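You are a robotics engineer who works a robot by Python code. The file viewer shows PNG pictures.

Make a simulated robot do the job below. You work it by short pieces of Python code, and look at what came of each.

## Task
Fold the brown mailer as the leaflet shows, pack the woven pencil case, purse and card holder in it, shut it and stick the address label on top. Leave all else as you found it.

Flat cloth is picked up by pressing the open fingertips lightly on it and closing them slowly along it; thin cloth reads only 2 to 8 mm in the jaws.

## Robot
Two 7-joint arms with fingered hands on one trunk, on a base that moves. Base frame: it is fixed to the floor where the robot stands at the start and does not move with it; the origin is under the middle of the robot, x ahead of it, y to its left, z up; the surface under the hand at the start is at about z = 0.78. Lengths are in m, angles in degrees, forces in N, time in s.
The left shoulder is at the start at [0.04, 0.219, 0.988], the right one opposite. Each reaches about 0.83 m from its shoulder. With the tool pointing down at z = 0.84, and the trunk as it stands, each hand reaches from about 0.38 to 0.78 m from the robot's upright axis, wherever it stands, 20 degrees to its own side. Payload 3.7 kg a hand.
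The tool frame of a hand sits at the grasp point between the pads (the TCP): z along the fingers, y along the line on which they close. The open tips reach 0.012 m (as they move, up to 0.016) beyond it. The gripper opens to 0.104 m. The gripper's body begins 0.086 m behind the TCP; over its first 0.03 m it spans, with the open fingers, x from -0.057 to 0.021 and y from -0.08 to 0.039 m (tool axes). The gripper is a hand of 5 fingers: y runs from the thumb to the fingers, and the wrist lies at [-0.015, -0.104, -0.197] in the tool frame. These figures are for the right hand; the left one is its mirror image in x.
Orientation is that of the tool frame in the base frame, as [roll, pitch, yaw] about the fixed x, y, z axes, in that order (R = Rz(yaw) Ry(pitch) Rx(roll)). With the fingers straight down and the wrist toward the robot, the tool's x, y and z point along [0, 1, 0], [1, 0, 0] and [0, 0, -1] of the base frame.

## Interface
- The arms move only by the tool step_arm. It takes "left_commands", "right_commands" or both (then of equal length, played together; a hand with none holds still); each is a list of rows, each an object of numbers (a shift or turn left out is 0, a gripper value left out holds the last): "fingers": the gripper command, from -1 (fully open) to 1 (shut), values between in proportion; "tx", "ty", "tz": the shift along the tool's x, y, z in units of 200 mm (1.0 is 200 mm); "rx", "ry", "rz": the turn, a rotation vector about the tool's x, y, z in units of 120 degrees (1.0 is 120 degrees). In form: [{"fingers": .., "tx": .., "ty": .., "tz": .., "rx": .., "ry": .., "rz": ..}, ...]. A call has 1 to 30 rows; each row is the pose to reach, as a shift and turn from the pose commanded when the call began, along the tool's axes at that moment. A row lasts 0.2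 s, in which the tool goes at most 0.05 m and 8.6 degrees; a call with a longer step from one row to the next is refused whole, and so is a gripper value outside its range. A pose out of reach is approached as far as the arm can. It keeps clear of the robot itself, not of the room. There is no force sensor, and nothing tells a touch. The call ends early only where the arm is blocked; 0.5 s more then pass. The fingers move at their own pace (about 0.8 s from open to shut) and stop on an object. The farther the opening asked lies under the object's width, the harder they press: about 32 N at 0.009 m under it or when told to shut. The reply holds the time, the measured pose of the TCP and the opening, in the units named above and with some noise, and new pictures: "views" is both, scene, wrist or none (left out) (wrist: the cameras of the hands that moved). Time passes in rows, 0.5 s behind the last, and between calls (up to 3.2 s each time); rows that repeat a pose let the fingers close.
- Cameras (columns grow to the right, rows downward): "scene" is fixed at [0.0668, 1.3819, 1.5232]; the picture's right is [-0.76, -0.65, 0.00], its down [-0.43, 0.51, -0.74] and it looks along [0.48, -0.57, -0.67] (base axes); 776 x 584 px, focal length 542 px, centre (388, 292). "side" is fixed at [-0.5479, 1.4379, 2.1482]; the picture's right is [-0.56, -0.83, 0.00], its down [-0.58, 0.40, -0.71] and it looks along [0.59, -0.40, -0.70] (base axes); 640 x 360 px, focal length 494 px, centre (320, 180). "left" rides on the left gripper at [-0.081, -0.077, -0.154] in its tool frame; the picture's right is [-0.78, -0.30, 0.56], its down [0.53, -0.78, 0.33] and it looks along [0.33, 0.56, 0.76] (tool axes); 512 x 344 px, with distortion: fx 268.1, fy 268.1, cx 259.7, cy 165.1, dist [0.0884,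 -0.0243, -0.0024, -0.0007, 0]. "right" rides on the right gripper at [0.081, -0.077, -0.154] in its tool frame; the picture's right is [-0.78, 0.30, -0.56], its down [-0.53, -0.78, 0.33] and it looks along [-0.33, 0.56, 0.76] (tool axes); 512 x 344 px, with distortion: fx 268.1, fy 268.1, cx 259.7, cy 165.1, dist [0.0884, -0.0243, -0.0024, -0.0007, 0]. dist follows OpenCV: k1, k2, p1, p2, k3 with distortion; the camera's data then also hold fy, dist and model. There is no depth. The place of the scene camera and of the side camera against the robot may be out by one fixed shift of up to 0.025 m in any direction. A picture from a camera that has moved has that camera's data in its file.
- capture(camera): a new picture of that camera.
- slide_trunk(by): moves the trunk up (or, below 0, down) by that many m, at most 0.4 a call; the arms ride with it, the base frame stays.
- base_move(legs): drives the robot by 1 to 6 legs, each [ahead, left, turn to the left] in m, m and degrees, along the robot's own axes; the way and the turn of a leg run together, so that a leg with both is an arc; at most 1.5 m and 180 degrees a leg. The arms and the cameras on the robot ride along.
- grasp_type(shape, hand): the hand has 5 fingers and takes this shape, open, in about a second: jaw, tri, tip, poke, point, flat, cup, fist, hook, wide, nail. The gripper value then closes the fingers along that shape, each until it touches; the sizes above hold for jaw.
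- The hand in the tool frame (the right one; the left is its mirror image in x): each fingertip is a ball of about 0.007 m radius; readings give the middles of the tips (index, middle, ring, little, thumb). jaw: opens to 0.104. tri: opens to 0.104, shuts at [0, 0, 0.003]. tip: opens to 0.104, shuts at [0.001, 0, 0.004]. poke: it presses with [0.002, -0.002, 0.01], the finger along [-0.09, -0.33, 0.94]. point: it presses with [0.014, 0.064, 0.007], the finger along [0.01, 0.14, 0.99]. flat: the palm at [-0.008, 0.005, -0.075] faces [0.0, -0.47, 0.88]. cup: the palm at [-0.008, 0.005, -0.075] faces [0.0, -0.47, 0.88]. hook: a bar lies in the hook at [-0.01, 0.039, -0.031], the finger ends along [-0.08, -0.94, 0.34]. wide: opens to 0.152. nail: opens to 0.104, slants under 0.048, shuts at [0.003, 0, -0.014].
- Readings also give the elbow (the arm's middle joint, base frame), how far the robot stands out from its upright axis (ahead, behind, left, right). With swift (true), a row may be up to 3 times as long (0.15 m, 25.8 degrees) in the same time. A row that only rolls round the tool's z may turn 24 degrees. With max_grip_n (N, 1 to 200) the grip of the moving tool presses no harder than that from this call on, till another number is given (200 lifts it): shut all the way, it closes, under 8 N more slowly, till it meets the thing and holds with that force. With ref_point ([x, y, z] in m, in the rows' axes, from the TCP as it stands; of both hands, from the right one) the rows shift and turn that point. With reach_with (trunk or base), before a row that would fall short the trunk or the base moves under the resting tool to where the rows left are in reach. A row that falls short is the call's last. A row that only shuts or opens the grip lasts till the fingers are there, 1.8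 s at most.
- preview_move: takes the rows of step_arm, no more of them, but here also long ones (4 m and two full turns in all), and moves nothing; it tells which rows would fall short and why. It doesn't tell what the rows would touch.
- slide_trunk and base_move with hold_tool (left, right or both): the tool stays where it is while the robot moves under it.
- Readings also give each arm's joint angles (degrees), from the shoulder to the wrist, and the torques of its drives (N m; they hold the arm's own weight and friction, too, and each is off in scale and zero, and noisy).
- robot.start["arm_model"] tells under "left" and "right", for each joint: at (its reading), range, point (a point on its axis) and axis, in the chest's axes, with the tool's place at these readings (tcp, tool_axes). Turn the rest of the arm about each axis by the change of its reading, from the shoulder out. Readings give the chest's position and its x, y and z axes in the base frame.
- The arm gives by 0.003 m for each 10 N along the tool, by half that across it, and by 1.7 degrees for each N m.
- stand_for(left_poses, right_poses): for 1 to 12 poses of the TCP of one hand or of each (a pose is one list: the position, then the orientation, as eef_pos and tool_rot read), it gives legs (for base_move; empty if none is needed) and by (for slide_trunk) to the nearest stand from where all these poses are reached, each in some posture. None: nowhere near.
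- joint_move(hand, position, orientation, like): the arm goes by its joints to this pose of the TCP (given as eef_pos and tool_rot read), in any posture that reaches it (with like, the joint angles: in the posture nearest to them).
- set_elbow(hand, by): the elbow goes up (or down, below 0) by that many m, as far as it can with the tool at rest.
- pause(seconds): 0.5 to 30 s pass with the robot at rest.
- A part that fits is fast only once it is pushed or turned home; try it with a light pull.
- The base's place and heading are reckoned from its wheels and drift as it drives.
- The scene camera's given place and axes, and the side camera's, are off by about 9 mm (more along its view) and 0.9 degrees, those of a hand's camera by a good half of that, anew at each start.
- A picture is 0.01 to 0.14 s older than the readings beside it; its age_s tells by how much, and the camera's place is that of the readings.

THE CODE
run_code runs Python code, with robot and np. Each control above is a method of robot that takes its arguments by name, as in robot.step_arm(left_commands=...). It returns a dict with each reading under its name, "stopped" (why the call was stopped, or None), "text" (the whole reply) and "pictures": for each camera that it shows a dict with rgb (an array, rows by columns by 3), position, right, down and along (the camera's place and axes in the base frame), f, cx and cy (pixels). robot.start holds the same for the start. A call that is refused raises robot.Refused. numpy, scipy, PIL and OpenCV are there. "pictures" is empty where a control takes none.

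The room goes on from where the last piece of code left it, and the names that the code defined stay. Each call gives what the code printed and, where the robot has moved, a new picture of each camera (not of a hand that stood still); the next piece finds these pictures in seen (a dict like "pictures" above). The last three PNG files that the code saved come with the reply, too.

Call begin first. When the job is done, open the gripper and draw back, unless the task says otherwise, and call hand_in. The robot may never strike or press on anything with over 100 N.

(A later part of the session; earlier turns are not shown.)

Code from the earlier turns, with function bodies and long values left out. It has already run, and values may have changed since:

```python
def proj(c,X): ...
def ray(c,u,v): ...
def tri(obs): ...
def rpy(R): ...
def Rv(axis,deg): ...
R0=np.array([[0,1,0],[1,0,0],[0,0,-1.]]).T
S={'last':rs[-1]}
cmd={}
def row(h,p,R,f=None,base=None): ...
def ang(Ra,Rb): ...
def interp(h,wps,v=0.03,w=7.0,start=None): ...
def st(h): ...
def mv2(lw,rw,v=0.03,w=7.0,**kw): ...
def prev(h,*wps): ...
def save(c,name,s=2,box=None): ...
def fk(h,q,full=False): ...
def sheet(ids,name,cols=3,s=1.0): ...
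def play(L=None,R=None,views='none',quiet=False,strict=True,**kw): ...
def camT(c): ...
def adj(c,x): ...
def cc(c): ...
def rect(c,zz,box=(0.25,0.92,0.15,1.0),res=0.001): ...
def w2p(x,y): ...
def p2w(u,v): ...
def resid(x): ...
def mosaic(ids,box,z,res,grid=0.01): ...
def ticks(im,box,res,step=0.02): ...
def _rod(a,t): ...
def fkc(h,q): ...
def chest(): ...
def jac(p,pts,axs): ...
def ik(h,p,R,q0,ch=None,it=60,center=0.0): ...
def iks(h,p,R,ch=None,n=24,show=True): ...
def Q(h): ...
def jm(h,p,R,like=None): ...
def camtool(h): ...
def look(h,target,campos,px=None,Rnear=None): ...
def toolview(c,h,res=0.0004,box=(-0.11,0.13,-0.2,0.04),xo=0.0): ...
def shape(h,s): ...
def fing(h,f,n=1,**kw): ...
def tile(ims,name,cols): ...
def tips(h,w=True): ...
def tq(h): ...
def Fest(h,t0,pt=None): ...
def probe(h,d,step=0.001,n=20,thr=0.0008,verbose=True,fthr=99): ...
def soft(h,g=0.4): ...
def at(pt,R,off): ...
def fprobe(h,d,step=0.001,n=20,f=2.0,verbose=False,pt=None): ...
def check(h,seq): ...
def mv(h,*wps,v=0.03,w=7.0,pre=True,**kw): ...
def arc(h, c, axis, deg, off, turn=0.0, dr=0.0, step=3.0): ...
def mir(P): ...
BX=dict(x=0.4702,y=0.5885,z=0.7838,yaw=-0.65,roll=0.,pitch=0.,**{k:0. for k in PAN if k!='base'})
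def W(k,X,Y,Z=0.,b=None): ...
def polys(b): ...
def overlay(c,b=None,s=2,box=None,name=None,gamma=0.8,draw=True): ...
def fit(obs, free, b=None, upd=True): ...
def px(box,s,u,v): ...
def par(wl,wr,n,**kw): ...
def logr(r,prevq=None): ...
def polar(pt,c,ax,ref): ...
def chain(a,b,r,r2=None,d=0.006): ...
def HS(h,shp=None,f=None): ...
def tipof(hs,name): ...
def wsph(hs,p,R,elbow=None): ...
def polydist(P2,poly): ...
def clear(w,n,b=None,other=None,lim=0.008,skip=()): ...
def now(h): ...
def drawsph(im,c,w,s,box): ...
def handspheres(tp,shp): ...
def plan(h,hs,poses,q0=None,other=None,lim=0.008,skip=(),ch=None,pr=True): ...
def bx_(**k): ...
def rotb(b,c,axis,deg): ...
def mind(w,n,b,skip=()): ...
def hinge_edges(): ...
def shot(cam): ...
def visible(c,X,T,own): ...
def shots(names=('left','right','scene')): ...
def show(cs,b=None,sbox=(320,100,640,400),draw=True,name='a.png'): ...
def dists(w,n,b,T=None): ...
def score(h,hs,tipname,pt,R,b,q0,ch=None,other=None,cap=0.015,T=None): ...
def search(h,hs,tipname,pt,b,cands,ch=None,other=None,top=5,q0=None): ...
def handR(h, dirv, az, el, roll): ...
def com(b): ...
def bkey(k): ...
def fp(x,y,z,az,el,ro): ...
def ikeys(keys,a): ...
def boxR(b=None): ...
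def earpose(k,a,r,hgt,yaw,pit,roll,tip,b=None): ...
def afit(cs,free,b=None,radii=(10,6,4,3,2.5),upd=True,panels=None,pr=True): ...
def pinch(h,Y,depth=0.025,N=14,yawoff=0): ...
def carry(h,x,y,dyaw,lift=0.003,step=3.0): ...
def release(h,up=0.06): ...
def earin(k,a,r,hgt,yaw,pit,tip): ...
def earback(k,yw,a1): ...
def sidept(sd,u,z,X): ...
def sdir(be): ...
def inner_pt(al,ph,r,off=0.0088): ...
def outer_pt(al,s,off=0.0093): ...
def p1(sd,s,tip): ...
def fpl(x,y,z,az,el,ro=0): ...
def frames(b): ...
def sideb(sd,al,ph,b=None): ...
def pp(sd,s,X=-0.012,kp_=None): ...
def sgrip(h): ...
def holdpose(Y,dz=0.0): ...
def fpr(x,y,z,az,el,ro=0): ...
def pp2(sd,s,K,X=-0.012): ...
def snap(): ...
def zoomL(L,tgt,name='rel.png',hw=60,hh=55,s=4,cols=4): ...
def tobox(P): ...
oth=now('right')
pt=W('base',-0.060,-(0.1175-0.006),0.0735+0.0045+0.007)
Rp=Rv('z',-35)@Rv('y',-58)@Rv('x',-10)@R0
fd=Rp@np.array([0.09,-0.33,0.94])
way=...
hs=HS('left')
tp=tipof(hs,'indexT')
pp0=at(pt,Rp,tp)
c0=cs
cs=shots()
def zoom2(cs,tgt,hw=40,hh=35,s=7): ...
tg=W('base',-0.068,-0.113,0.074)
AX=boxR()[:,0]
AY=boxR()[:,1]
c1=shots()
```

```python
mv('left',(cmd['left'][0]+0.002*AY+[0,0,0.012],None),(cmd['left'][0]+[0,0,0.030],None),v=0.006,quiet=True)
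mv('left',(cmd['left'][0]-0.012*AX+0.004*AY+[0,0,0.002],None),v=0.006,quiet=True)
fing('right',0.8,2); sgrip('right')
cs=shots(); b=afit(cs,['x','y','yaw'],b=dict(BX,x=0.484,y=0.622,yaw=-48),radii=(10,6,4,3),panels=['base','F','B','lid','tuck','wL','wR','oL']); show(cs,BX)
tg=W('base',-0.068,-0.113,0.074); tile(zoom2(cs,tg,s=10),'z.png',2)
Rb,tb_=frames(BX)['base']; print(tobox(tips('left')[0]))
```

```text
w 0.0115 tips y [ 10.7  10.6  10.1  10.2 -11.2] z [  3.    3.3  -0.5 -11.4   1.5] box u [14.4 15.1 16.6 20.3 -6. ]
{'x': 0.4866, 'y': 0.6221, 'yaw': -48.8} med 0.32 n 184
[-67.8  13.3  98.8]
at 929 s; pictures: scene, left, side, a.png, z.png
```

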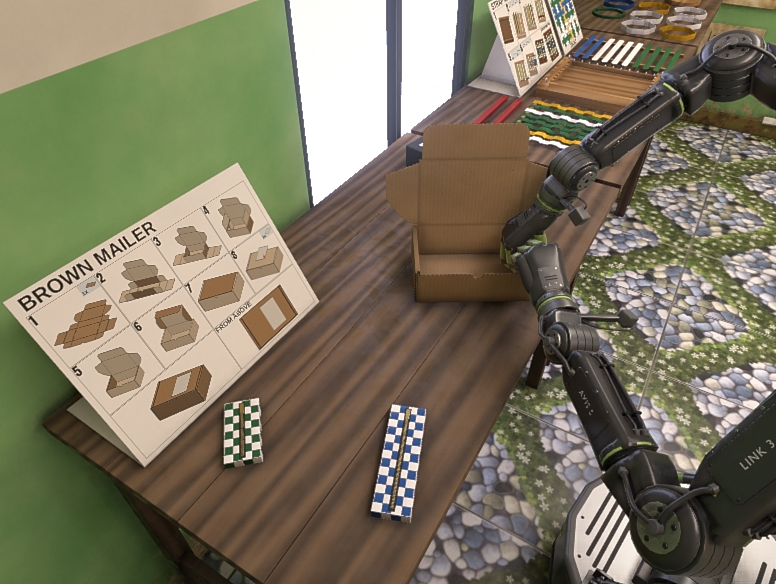

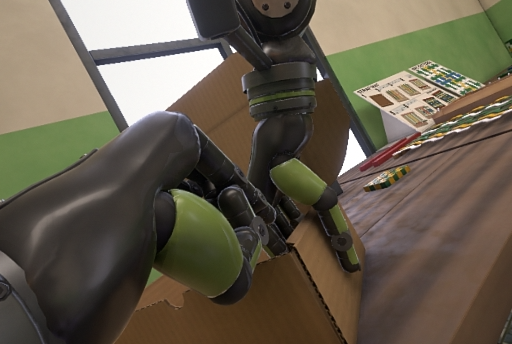

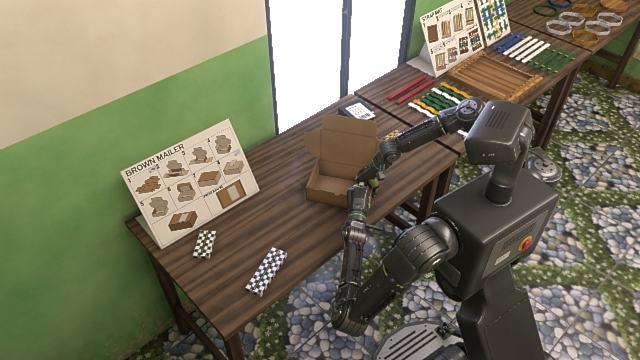

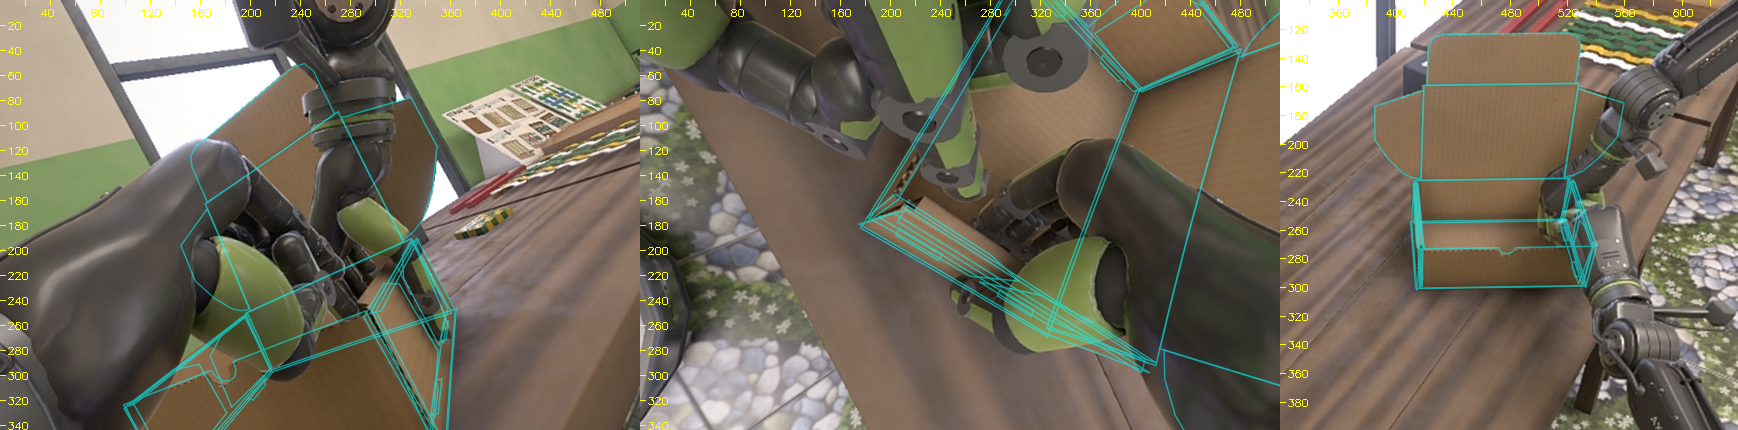

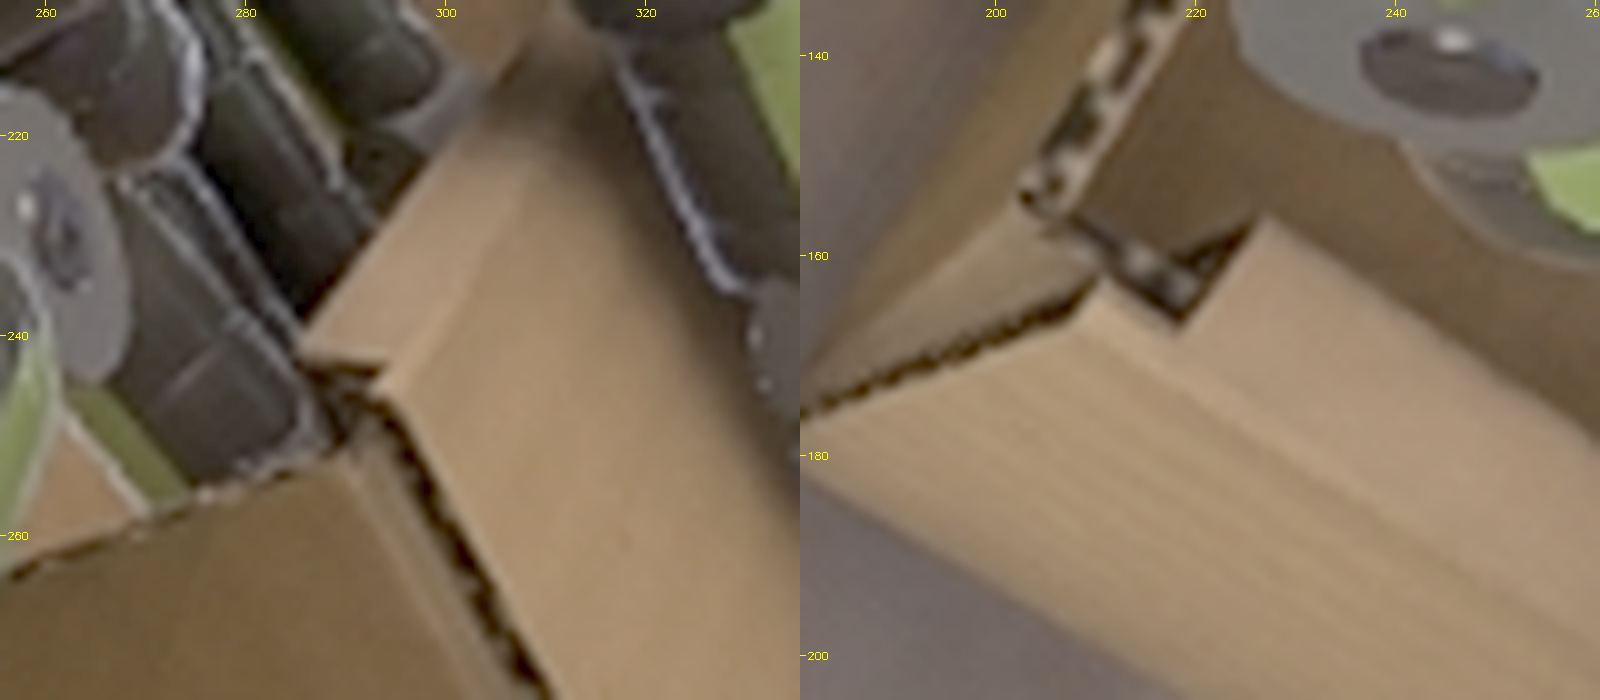

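```python
cl,cr=cc(cs[0]),cc(cs[1])
for nm,a,b_ in [('spine inner',(285.3,241.5),(226.8,155.8)),('spine outer',(294.5,243.5),(218.5,168)),('outer top out',(295.5,246),(207.5,166)),('outer top in',(292.5,245),(210.5,162.3))]:
    P,e=tri([(cl,*a),(cr,*b_)]); print(nm,tobox(P),np.round(e,4))
    if nm=='spine inner': Ppk=P
for c in (cl,cr): print('left tip px',proj(c,tips('left')[0]))
o_,d_=ray(cr,226.8+25,155.8+16.3); 
tile([overlay(cs[0],s=6,box=(220,170,340,280),draw=False,gamma=0.6),overlay(cs[1],s=6,box=(180,90,300,200),draw=False,gamma=0.6)],'z.png',2)
```

```text
spine inner [-70.2  10.4  78. ] [0. 0.]
spine outer [-69.9   4.7  74.5] [0.0002 0.0002]
outer top out [-74.6   2.7  74.2] [0.0001 0.0001]
outer top in [-74.5   4.5  75.4] [0. 0.]
left tip px [268.6413 214.9531]
left tip px [253.9734 145.2219]
at 929 s; pictures: z.png
```

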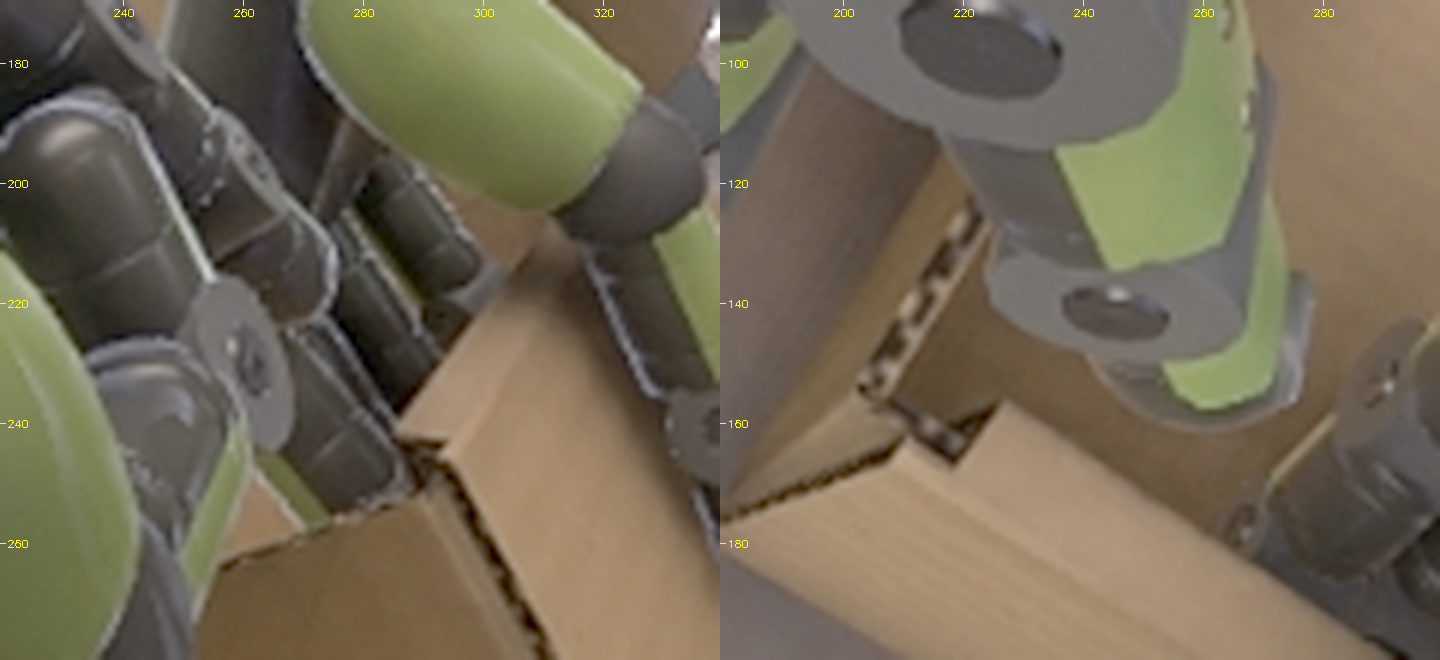

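```python
AX=boxR()[:,0]; AY=boxR()[:,1]
tgt=Ppk+0.011*AX-0.002*AY+[0,0,0.012]
for i in range(2): mv('left',(cmd['left'][0]+tgt-tips('left')[0],None),v=0.008,quiet=True)
print(tobox(tips('left')[0]),tobox(tgt))
ca=shots()
t0L=None
mv('left',(cmd['left'][0]+[0,0,-0.001],None),quiet=True); t0L=tq('left')
for i in range(12):
    mv('left',(cmd['left'][0]+[0,0,-0.0012],None),quiet=True); F=Fest('left',t0L,tips('left')[0]); tb2=tobox(tips('left')[0]); print(np.round(boxR().T@F,1),tb2)
    if F[2]>9 or tb2[2]<78: break
c1=shots(); sgrip('right'); tile(zoom2(ca,tg)+zoom2(c1,tg),'z.png',2)
```

```text
[-60.4   8.3  87.4] [-59.2   8.4  90. ]
[0.1 0.4 0. ] [-59.7   8.5  87.2]
[-0.1  0.4  0. ] [-58.6   9.   86.2]
[-0.4  0.3  0. ] [-58.6   8.7  84.5]
[ 2.4  0.3 -0.1] [-59.1  10.4  84.2]
[-0.2  0.2  0.2] [-58.8   8.5  84.4]
[2.7 0.5 0.3] [-60.5   8.4  81.8]
[-0.7  0.9  1.5] [-58.9   9.6  82.6]
[-0.5  1.   2.2] [-59.8  10.6  81.9]
[-0.6  2.1  2.4] [-59.   10.2  80.5]
[0.4 2.9 3.3] [-59.2  10.7  79.5]
[-0.8  3.5  3.6] [-59.6   9.9  79.3]
[-0.8  2.7  3.4] [-60.   10.2  78.7]
w 0.009 tips y [ 12.6  11.    9.2   8.7 -14.6] z [  4.3   2.5   1.9 -10.9   2.4] box u [15.9 14.7 13.1 15.8 -9.9]
at 938 s; pictures: scene, left, side, z.png
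```

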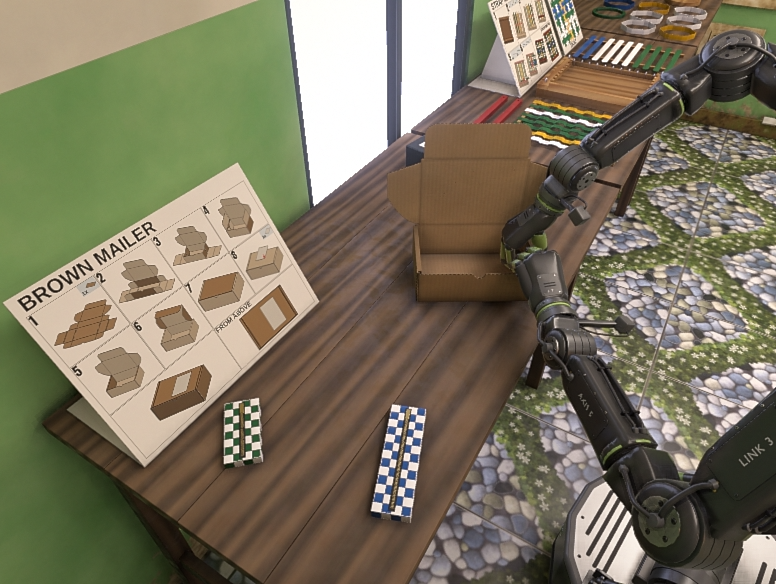

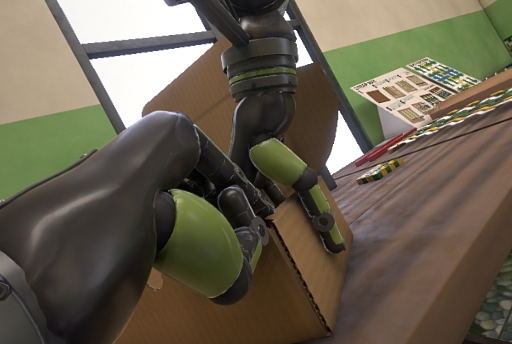

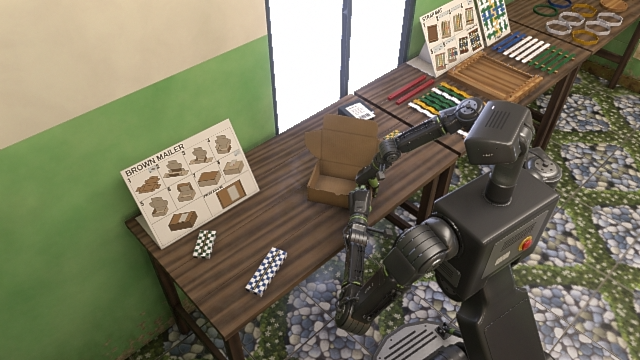

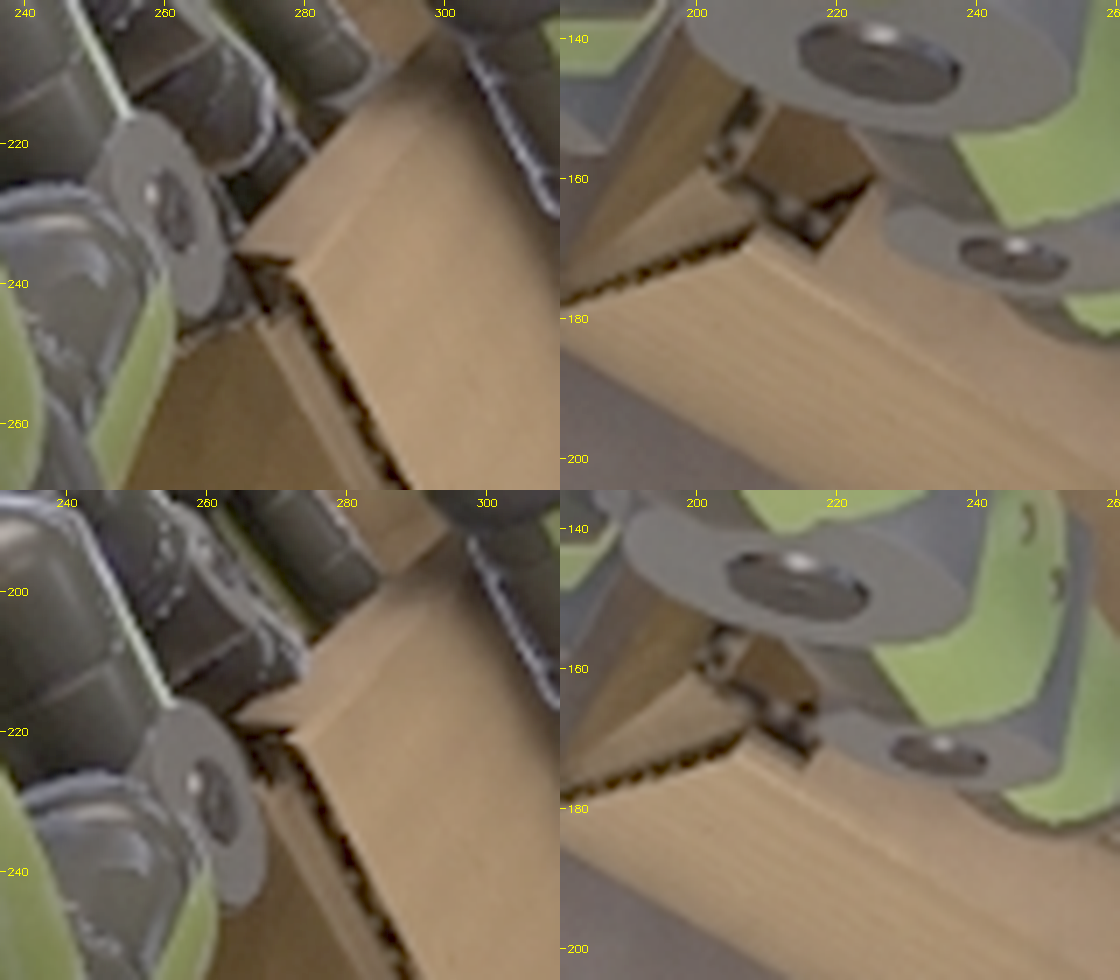

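```python
mv('left',(cmd['left'][0]+[0,0,0.016],None),v=0.006,quiet=True)
mv('left',(cmd['left'][0]-0.010*AX+0.004*AY+[0,0,0.002],None),v=0.006,quiet=True)
fing('right',1,2); sgrip('right')
cs=shots(); b=afit(cs,['x','y','yaw'],radii=(6,4,3),panels=['base','F','B','lid','tuck','wL','wR','oL'])
Rb,tb_=frames(BX)['base']; tg=W('base',-0.068,-0.113,0.074); tile(zoom2(cs,tg,s=10),'z.png',2)
```

```text
w 0.0064 tips y [ 9.1  8.9  7.9  7.8 -9.2] z [  2.5   3.2  -0.1 -12.2   1.7] box u [13.3 12.9 12.7 15.7 -4.2]
{'x': 0.4877, 'y': 0.6189, 'yaw': -50.2} med 0.51 n 182
at 941 s; pictures: scene, left, side, z.png
```

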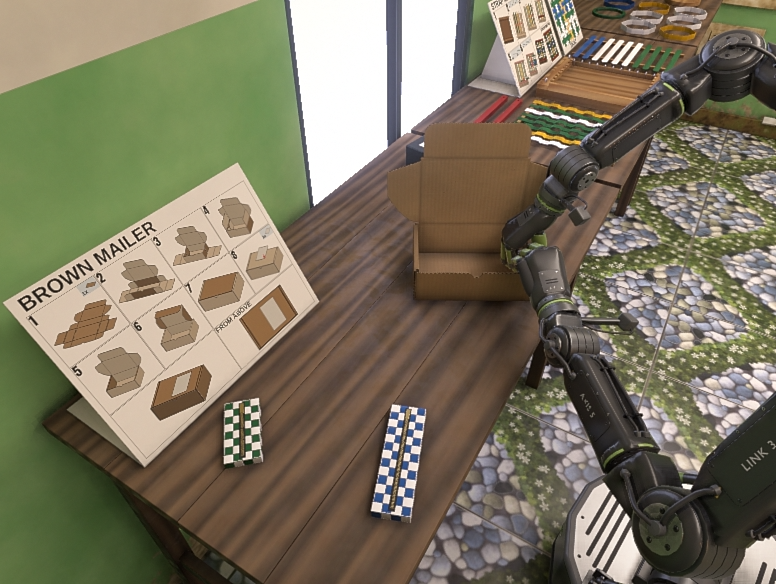

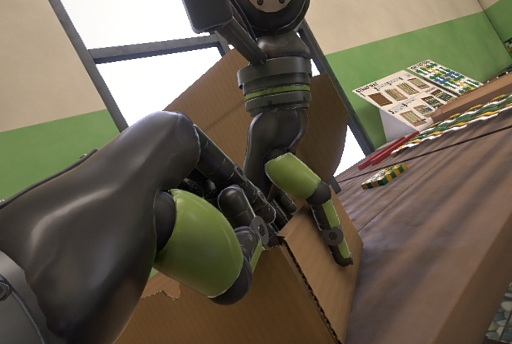

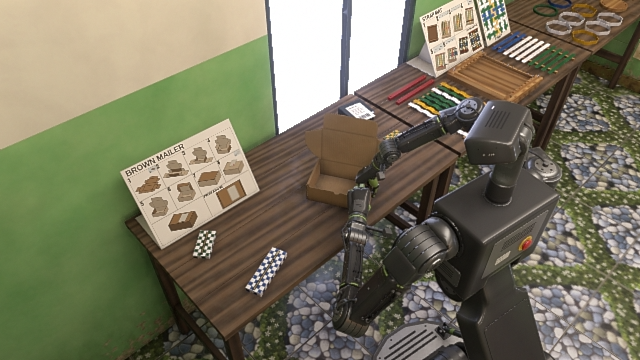

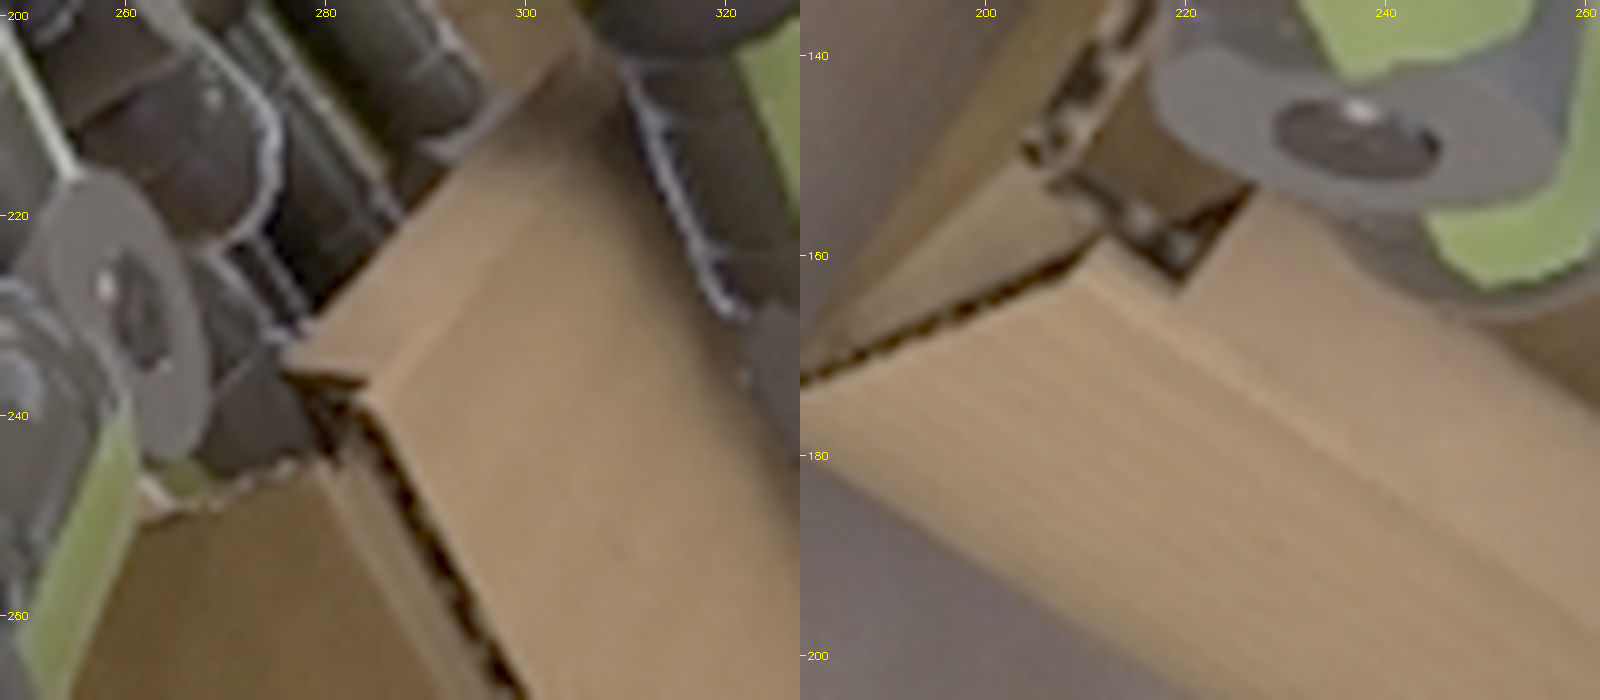

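```python
cl,cr=cc(cs[0]),cc(cs[1]); Ppk,e=tri([(cl,275.6,234.7),(cr,227.3,152.6)]); print(tobox(Ppk),e)
AX=boxR()[:,0]; AY=boxR()[:,1]
tgt=Ppk+0.012*AX-0.0055*AY+[0,0,0.010]
for i in range(2): mv('left',(cmd['left'][0]+tgt-tips('left')[0],None),v=0.008,quiet=True)
print(tobox(tips('left')[0]),tobox(tgt))
ca=shots()
mv('left',(cmd['left'][0]+[0,0,-0.001],None),quiet=True); t0L=tq('left')
def pressL(n,fmax,zmin=76):
    for i in range(n):
        mv('left',(cmd['left'][0]+[0,0,-0.0012],None),quiet=True); F=boxR().T@Fest('left',t0L,tips('left')[0]); tb2=tobox(tips('left')[0]); print(np.round(F,1),tb2)
        if F[2]>fmax or tb2[2]<zmin or (abs(F[1])>2.5 and abs(F[1])>0.55*F[2]): break
pressL(14,11)
c1=shots(); sgrip('right'); tile(zoom2(ca,tg)+zoom2(c1,tg),'z.png',2)
```

```text
[-71.1  12.   77.7] [0.00015072207130930286, 0.0001507220713094199]
[-59.2   7.4  87.3] [-59.1   6.5  87.7]
[-1.8 -0.2  0.3] [-59.7   7.1  87.1]
[0.8 0.4 0.1] [-60.2   7.9  86.9]
[-2.7  0.3  1.1] [-58.8   6.4  84.4]
[-2.6  0.   1.4] [-58.5   6.3  83.9]
[-1.7 -0.2  2.6] [-59.6   5.6  82.2]
[-1.6 -1.2  3.2] [-59.5   5.8  81.9]
[-0.8 -0.3  4.3] [-59.9   6.1  82.2]
[-1.9 -0.7  4. ] [-56.3   6.9  80.8]
[-0.3 -0.1  5.2] [-58.9   6.5  79.7]
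[-2.3 -1.1  6.6] [-58.6   6.3  79.2]
[-3.3 -1.   8. ] [-58.3   6.2  79.2]
[-3.9 -0.8  9.7] [-58.3   8.4  81.4]
[-0.9 -1.3  9.9] [-56.6   7.4  79.5]
[-0.3 -0.9 10.7] [-57.    7.1  79.3]
w 0.0062 tips y [10.7 10.4  7.3  6.5 -8.3] z [  3.1   2.1  -0.6 -13.1   2.2] box u [14.9 15.2 13.3 16.  -3.1]
at 950 s; pictures: scene, left, side, z.png
```

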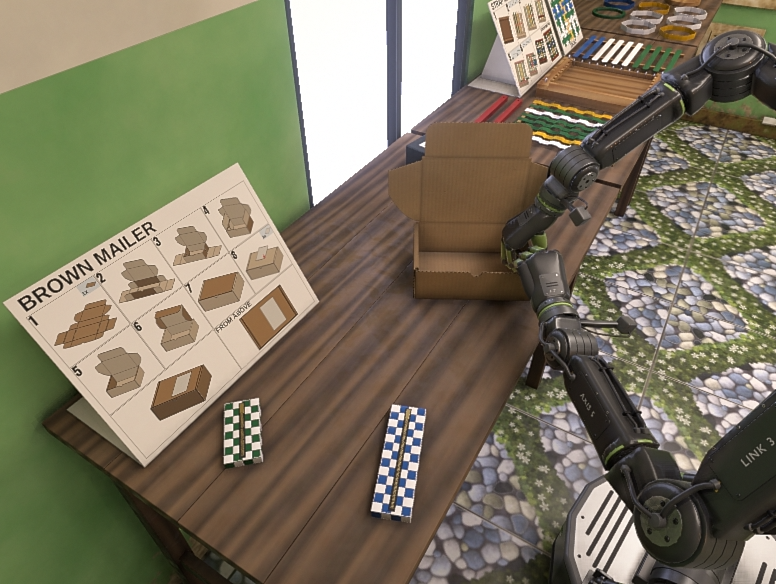

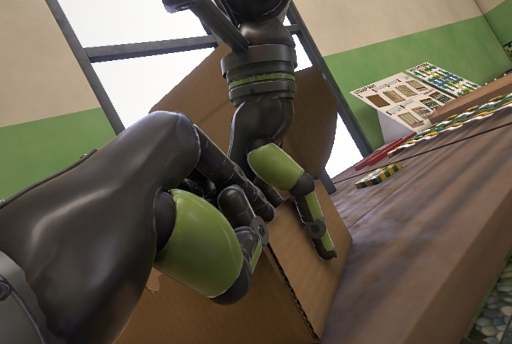

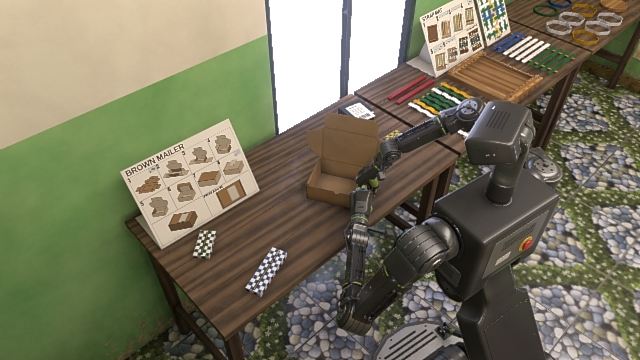

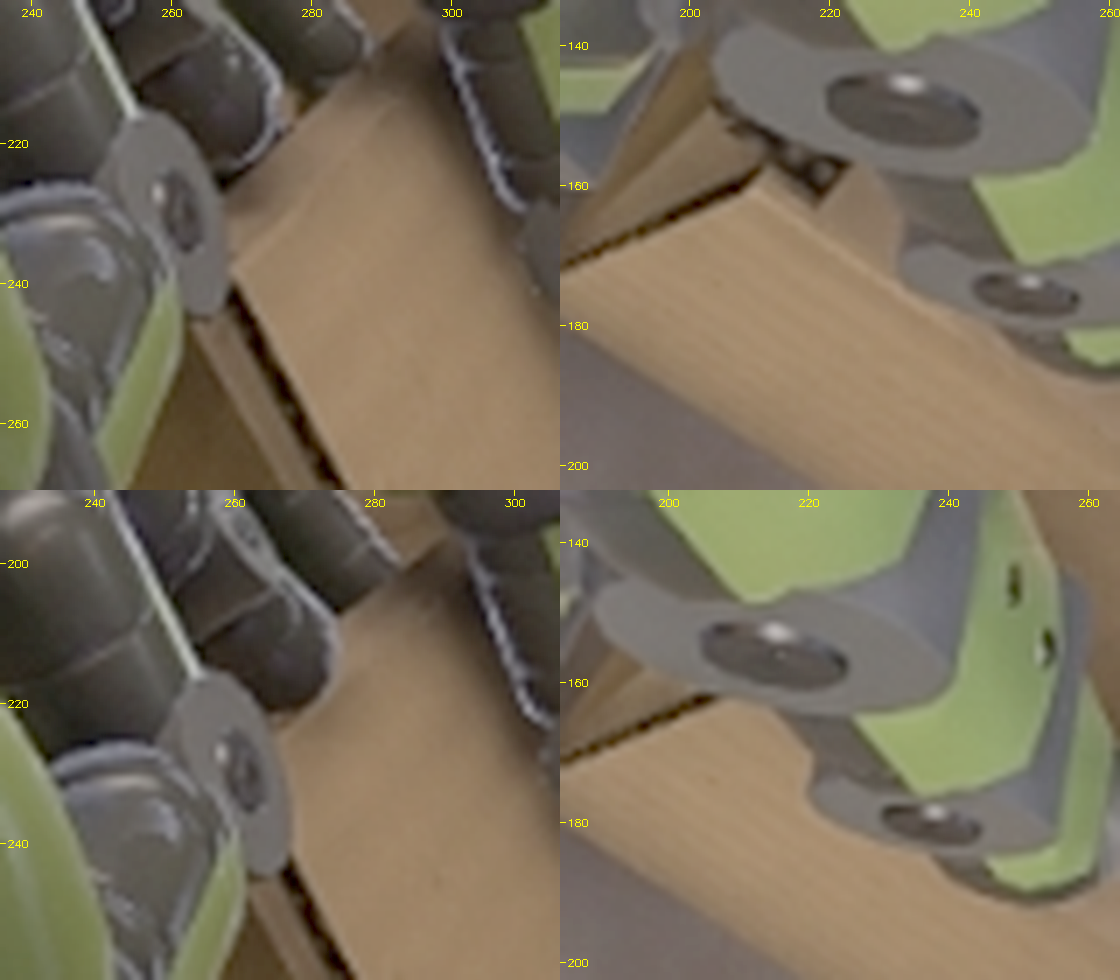

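```python
pressL(4,14)
soft('right',0.7); mv('right',(cmd['right'][0],None),quiet=True)
Ls=[]
for f in (0.8,0.7,0.6,0.5,0.35):
    fing('right',f,3); sgrip('right'); print('   left',np.round(boxR().T@Fest('left',t0L,tips('left')[0]),1),tobox(tips('left')[0])); Ls.append(shot('right'))
tile([overlay(c,s=2.4,box=(170,110,330,290),draw=False,gamma=0.7) for c in Ls],'z.png',5)
```

```text
[-1.5 -0.7 12.3] [-59.    5.   78.6]
[-3.1 -1.1 13.9] [-58.6   5.2  77.8]
[-1.9 -1.7 13.9] [-57.8   5.1  79.4]
[-1.1 -1.4  0.8] [-66.8   2.   61.5]
w 0.0123 tips y [ 13.2  10.5   8.2   9.4 -12.5] z [  3.    3.2  -0.1 -11.4   2.1] box u [19.4 17.  15.8 20.2 -5.1]
   left [-1.  -1.9 -0.5] [-60.6   7.8  66.2]
w 0.0141 tips y [ 16.3  15.3  14.6  16.4 -14.8] z [  3.4   3.9   0.4 -11.6   2.6] box u [22.  21.2 21.7 26.8 -7.7]
   left [-1.5 -2.  -0.3] [-59.7   7.6  67.7]
w 0.0201 tips y [ 17.9  17.8  17.8  19.6 -18.4] z [  3.8   4.3  -0.6 -11.7   2.3] box u [ 23.2  23.3  24.8  29.7 -11.3]
   left [-0.2  0.5  0. ] [-60.    8.3  66.3]
w 0.0257 tips y [ 21.   19.5  21.5  22.9 -21. ] z [  4.5   3.5   0.5 -12.2   3.2] box u [ 26.2  25.3  28.2  33.1 -13.9]
   left [-1.5 -0.2  0.5] [-61.2   7.1  63.9]
w 0.0338 tips y [ 23.8  24.2  25.5  26.2 -25. ] z [  3.1   3.7  -0.1 -11.7   3.5] box u [ 29.1  29.6  32.1  36.1 -18. ]
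   left [-0.5 -0.5  0. ] [-59.7   7.3  66.7]
at 958 s; pictures: scene, right, left, side, z.png
```

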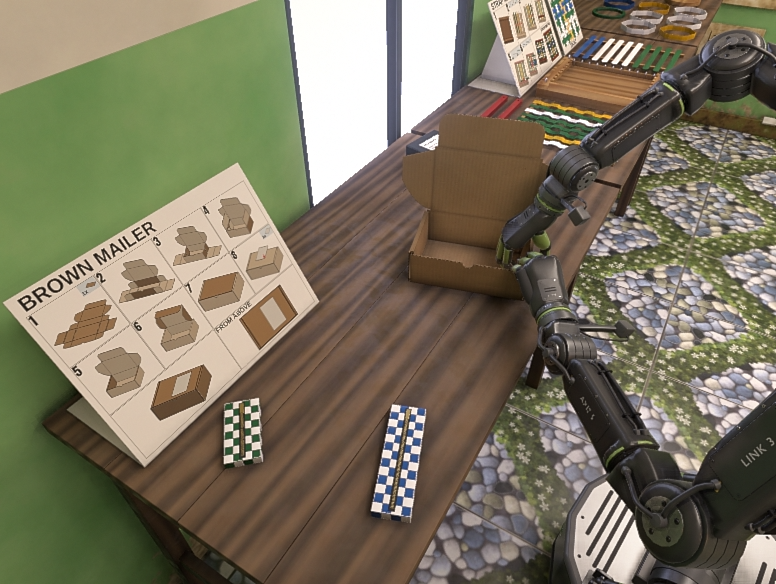

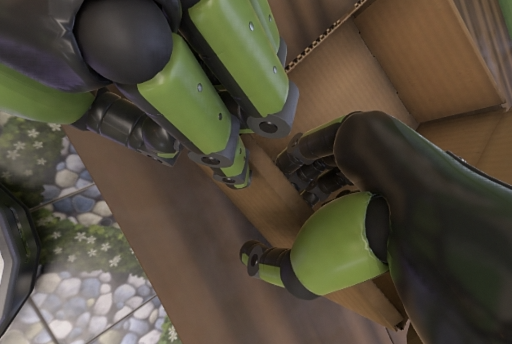

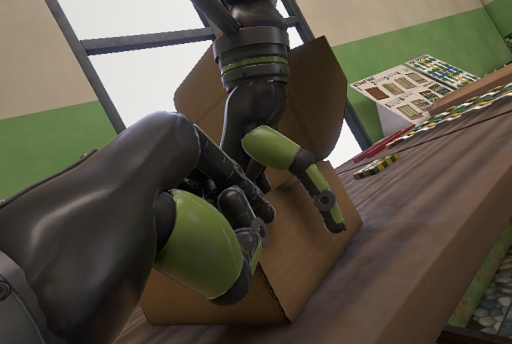

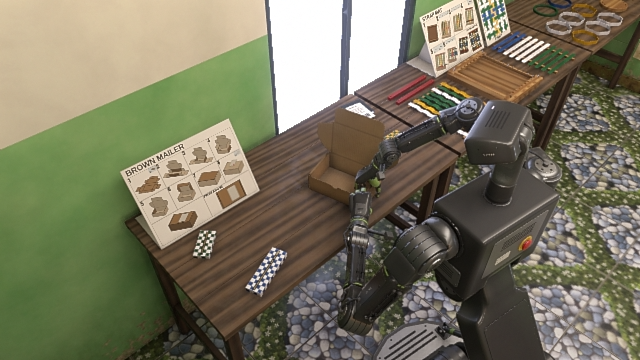

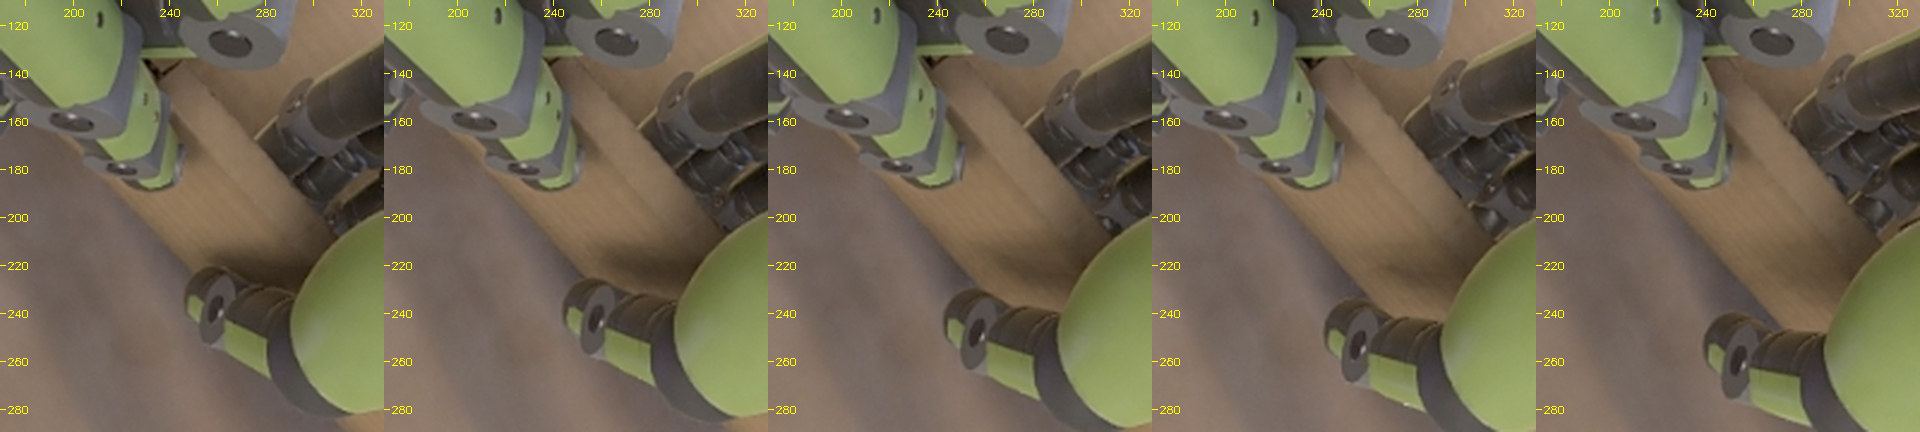

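```python
mv('left',(cmd['left'][0]-0.006*AY+[0,0,0.002],None),(cmd['left'][0]-0.006*AY+[0,0,0.03],None),(cmd['left'][0]-0.05*AX+0.01*AY+[0,0,0.045],None),v=0.012,quiet=True)
fing('right',0.0,3); sgrip('right')
cs=shots(); b=afit(cs,['x','y','yaw'],b=dict(BX,x=0.503,y=0.597,yaw=-63,oR=90,pR=180),radii=(14,10,6,4,3),panels=['base','F','B','lid','tuck','wL','wR','oL']); show(cs,BX)
tg=W('base',-0.068,-0.113,0.074); tile(zoom2(cs,tg,s=10),'z.png',2)
```

```text
w 0.0506 tips y [ 33.3  33.5  34.9  35.2 -33.8] z [  4.3   4.2   0.5 -11.7   2.8] box u [ 38.2  38.6  41.2  44.9 -26.1]
{'x': 0.4988, 'y': 0.5953, 'yaw': -64.1} med 0.39 n 238
at 962 s; pictures: scene, right, left, side, a.png, z.png
```

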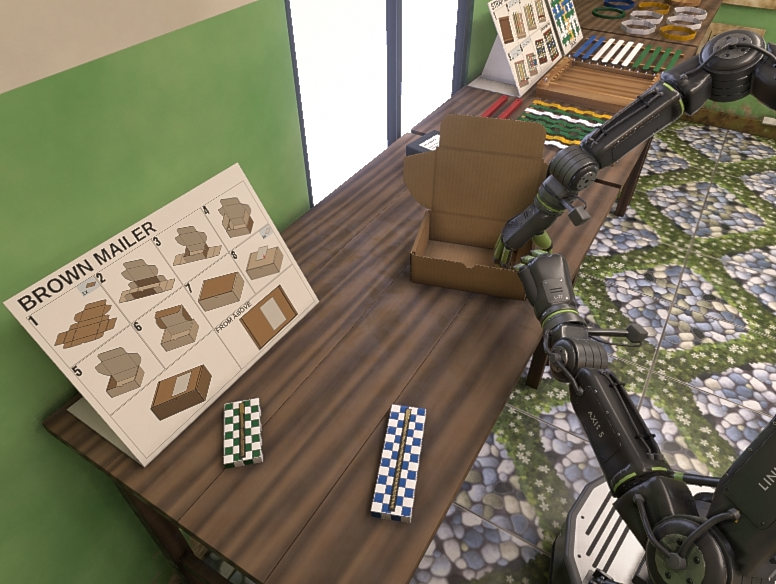

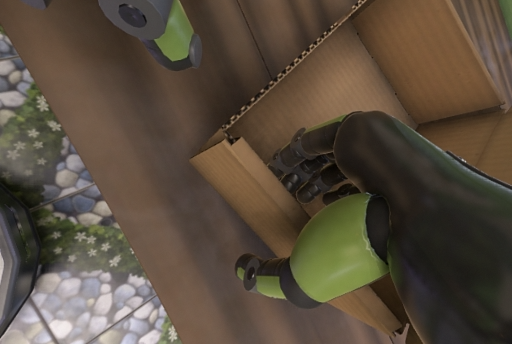

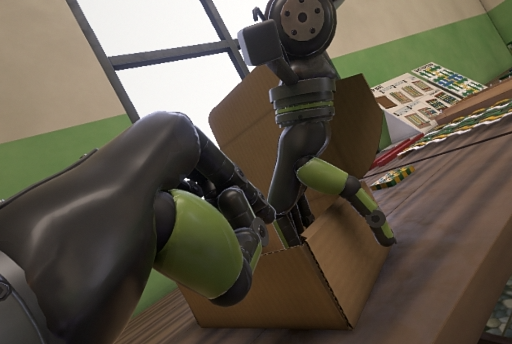

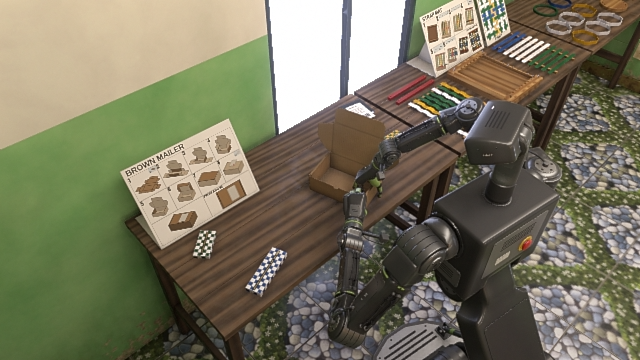

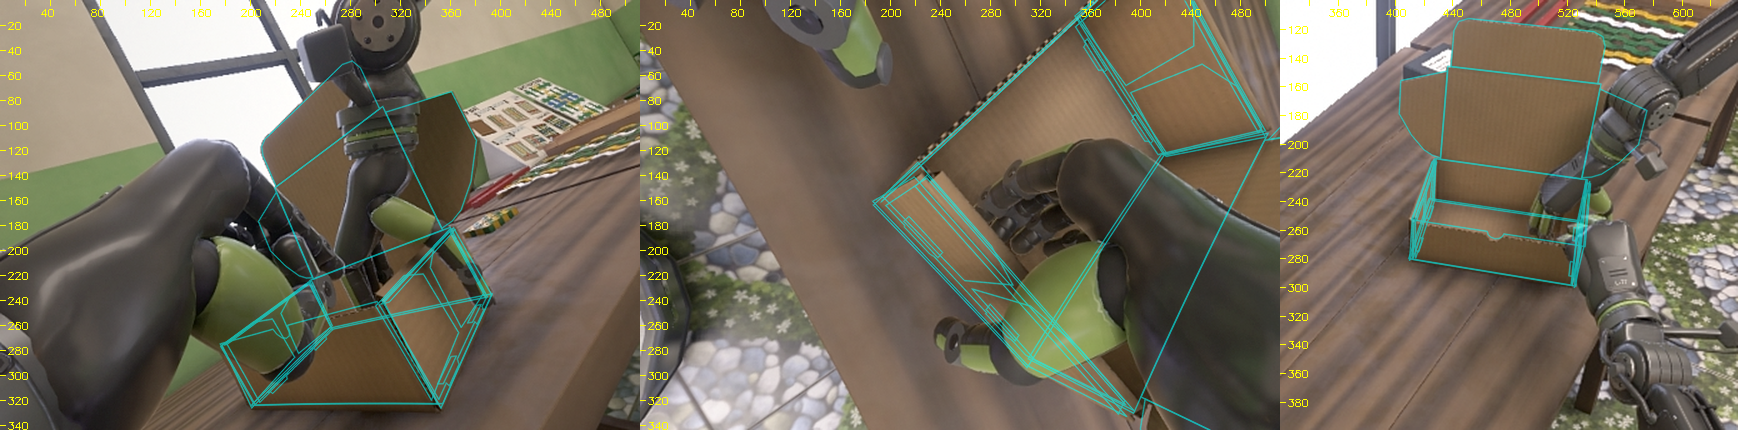

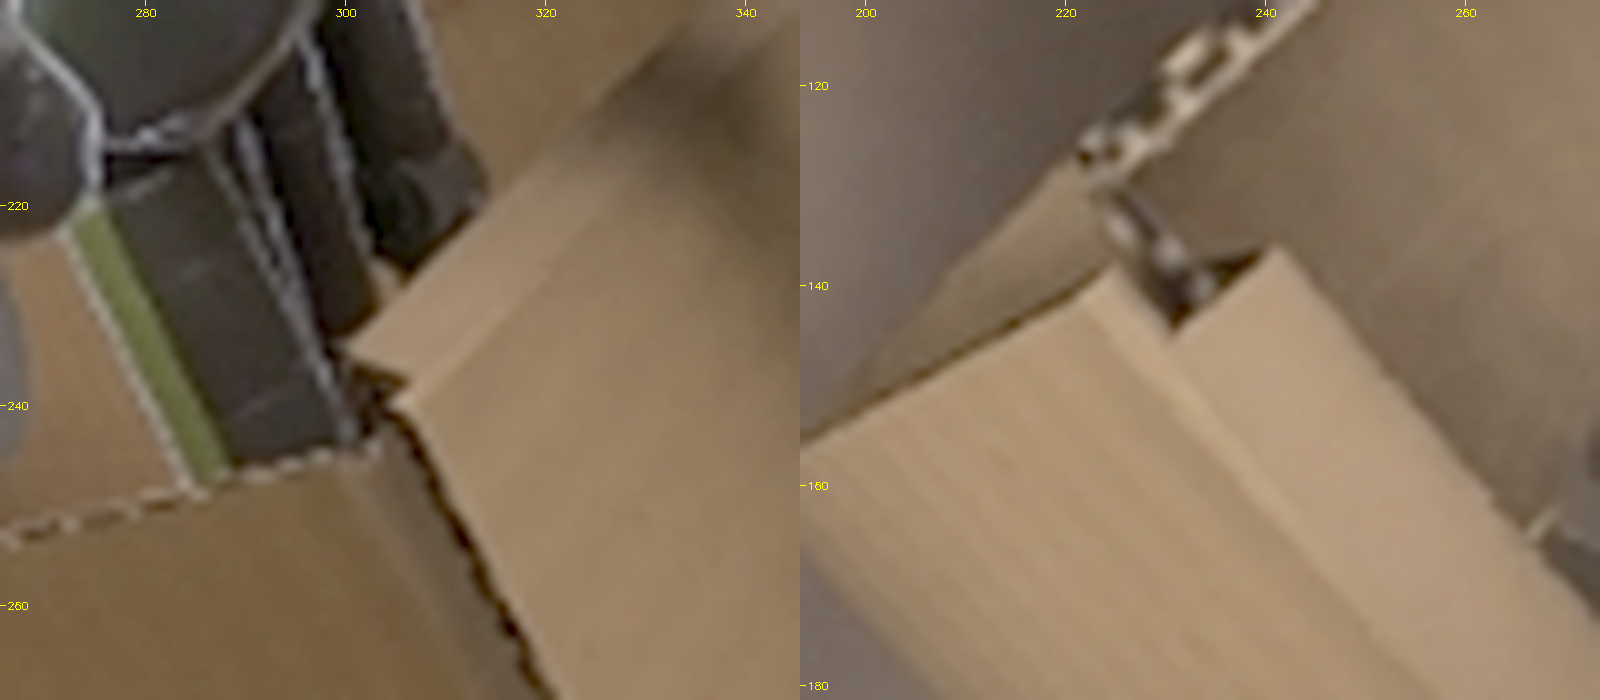

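```python
AX=boxR()[:,0]; AY=boxR()[:,1]; Rb,tb_=frames(BX)['base']
p,R=cmd['right']
way=[(p,R),(p-0.012*AX+[0,0,0.02],R),(p-0.018*AX+[0,0,0.075],Rv('z',-8)@R),(p-0.02*AX-0.07*AY+[0,0,0.12],Rv('z',-10)@R)]
pl,Rl=cmd['left']
wayL=[(pl-0.03*AX+0.05*AY+[0,0,0.04],Rl),(np.array([0.40,0.72,0.95]),Rv('z',-55)@Rv('y',-20)@R0)]
wl=plan('left',HS('left'),wayL,other=now('right'),lim=0.015)
plan('right',HS('right'),way,other=wl[-1],lim=0.012);
```

```text
0 [0.371 0.692 0.935] ik ok m35 [14, 46, -38, 109, 18, 7, 32] {}
1 [0.4  0.72 0.95] ik ok m10 [112, 47, -137, 103, 2, 6, 93] {}
0 [0.394 0.56  0.811] ik ok m44 [71, 21, -90, 78, 66, -59, 20] {'base:middle3': 9, 'base:ringT': 11, 'base:middleT': 8, 'base:indexT': 8, 'base:index3': 11, 'oR:thumb1': 10, 'oR:thumb2': 8, 'sR:thumb1': 10, 'sR:thumb2': 10, 'table:indexT': 11, 'table:middleT': 11}
1 [0.388 0.571 0.831] ik ok m43 [69, 20, -84, 81, 63, -65, 21] {}
2 [0.386 0.576 0.886] ik ok m43 [75, 20, -83, 86, 64, -71, 33] {}
3 [0.322 0.548 0.931] ik ok m38 [83, 30, -88, 106, 68, -75, 47] {}
at 962 s; pictures: none, as the robot has not moved
```

```python
mv('left',*wayL,v=0.025,w=6); 
mv('right',*way[1:],v=0.015,w=5)
shape('left','jaw')
p,R=cmd['right']; mv('right',([0.28,0.45,0.97],Rv('z',20)@R0),v=0.03)
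RL=Rv('z',-72)@Rv('y',4)@R0; pL=W('base',-0.075,0.075,0.125)
plan('left',HS('left','jaw',-1),[(pL,RL)],other=now('right'),lim=0.02)
mv('left',(pL,RL),v=0.025,w=6)
cs=shots(); afit(cs,['x','y','yaw'],radii=(6,4,3)); show(cs,BX)
zoomL(cs[:1],W('base',0,-0.109,0.03),hw=90,hh=70,s=7,cols=1)
```

```text
left pos [0.3991 0.7195 0.9502] rot [159.9  -0.1  35.2] err mm [-0.9 -0.5  0.2] deg 0.2 w 0.0003 q [116, 44, -143, 104, 45, 7, 54]
right pos [0.3208 0.5467 0.9313] rot [-164.8    0.   120.8] err mm [-1.2 -0.8  0.2] deg 0.3 w 0.0508 q [112, 24, -122, 107, 84, -48, 54]
right pos [0.2802 0.4509 0.9721] rot [179.9   0.3 110. ] err mm [0.2 0.9 2.1] deg 0.3 w 0.0508 q [118, 51, -125, 134, 55, -54, 76]
0 [0.534 0.696 0.909] ik ok m18 [84, 8, -93, 20, -58, 67, 113] {}
left pos [0.5335 0.6956 0.9092] rot [-176.1    0.1   18.1] err mm [-0.1  0.1  0.4] deg 0.2 w 0.0989 q [92, 4, -146, 22, -2, 62, 104]
{'x': 0.4989, 'y': 0.5972, 'yaw': -64.4} med 0.76 n 392
at 973 s; pictures: scene, right, left, side, a.png, rel.png
```

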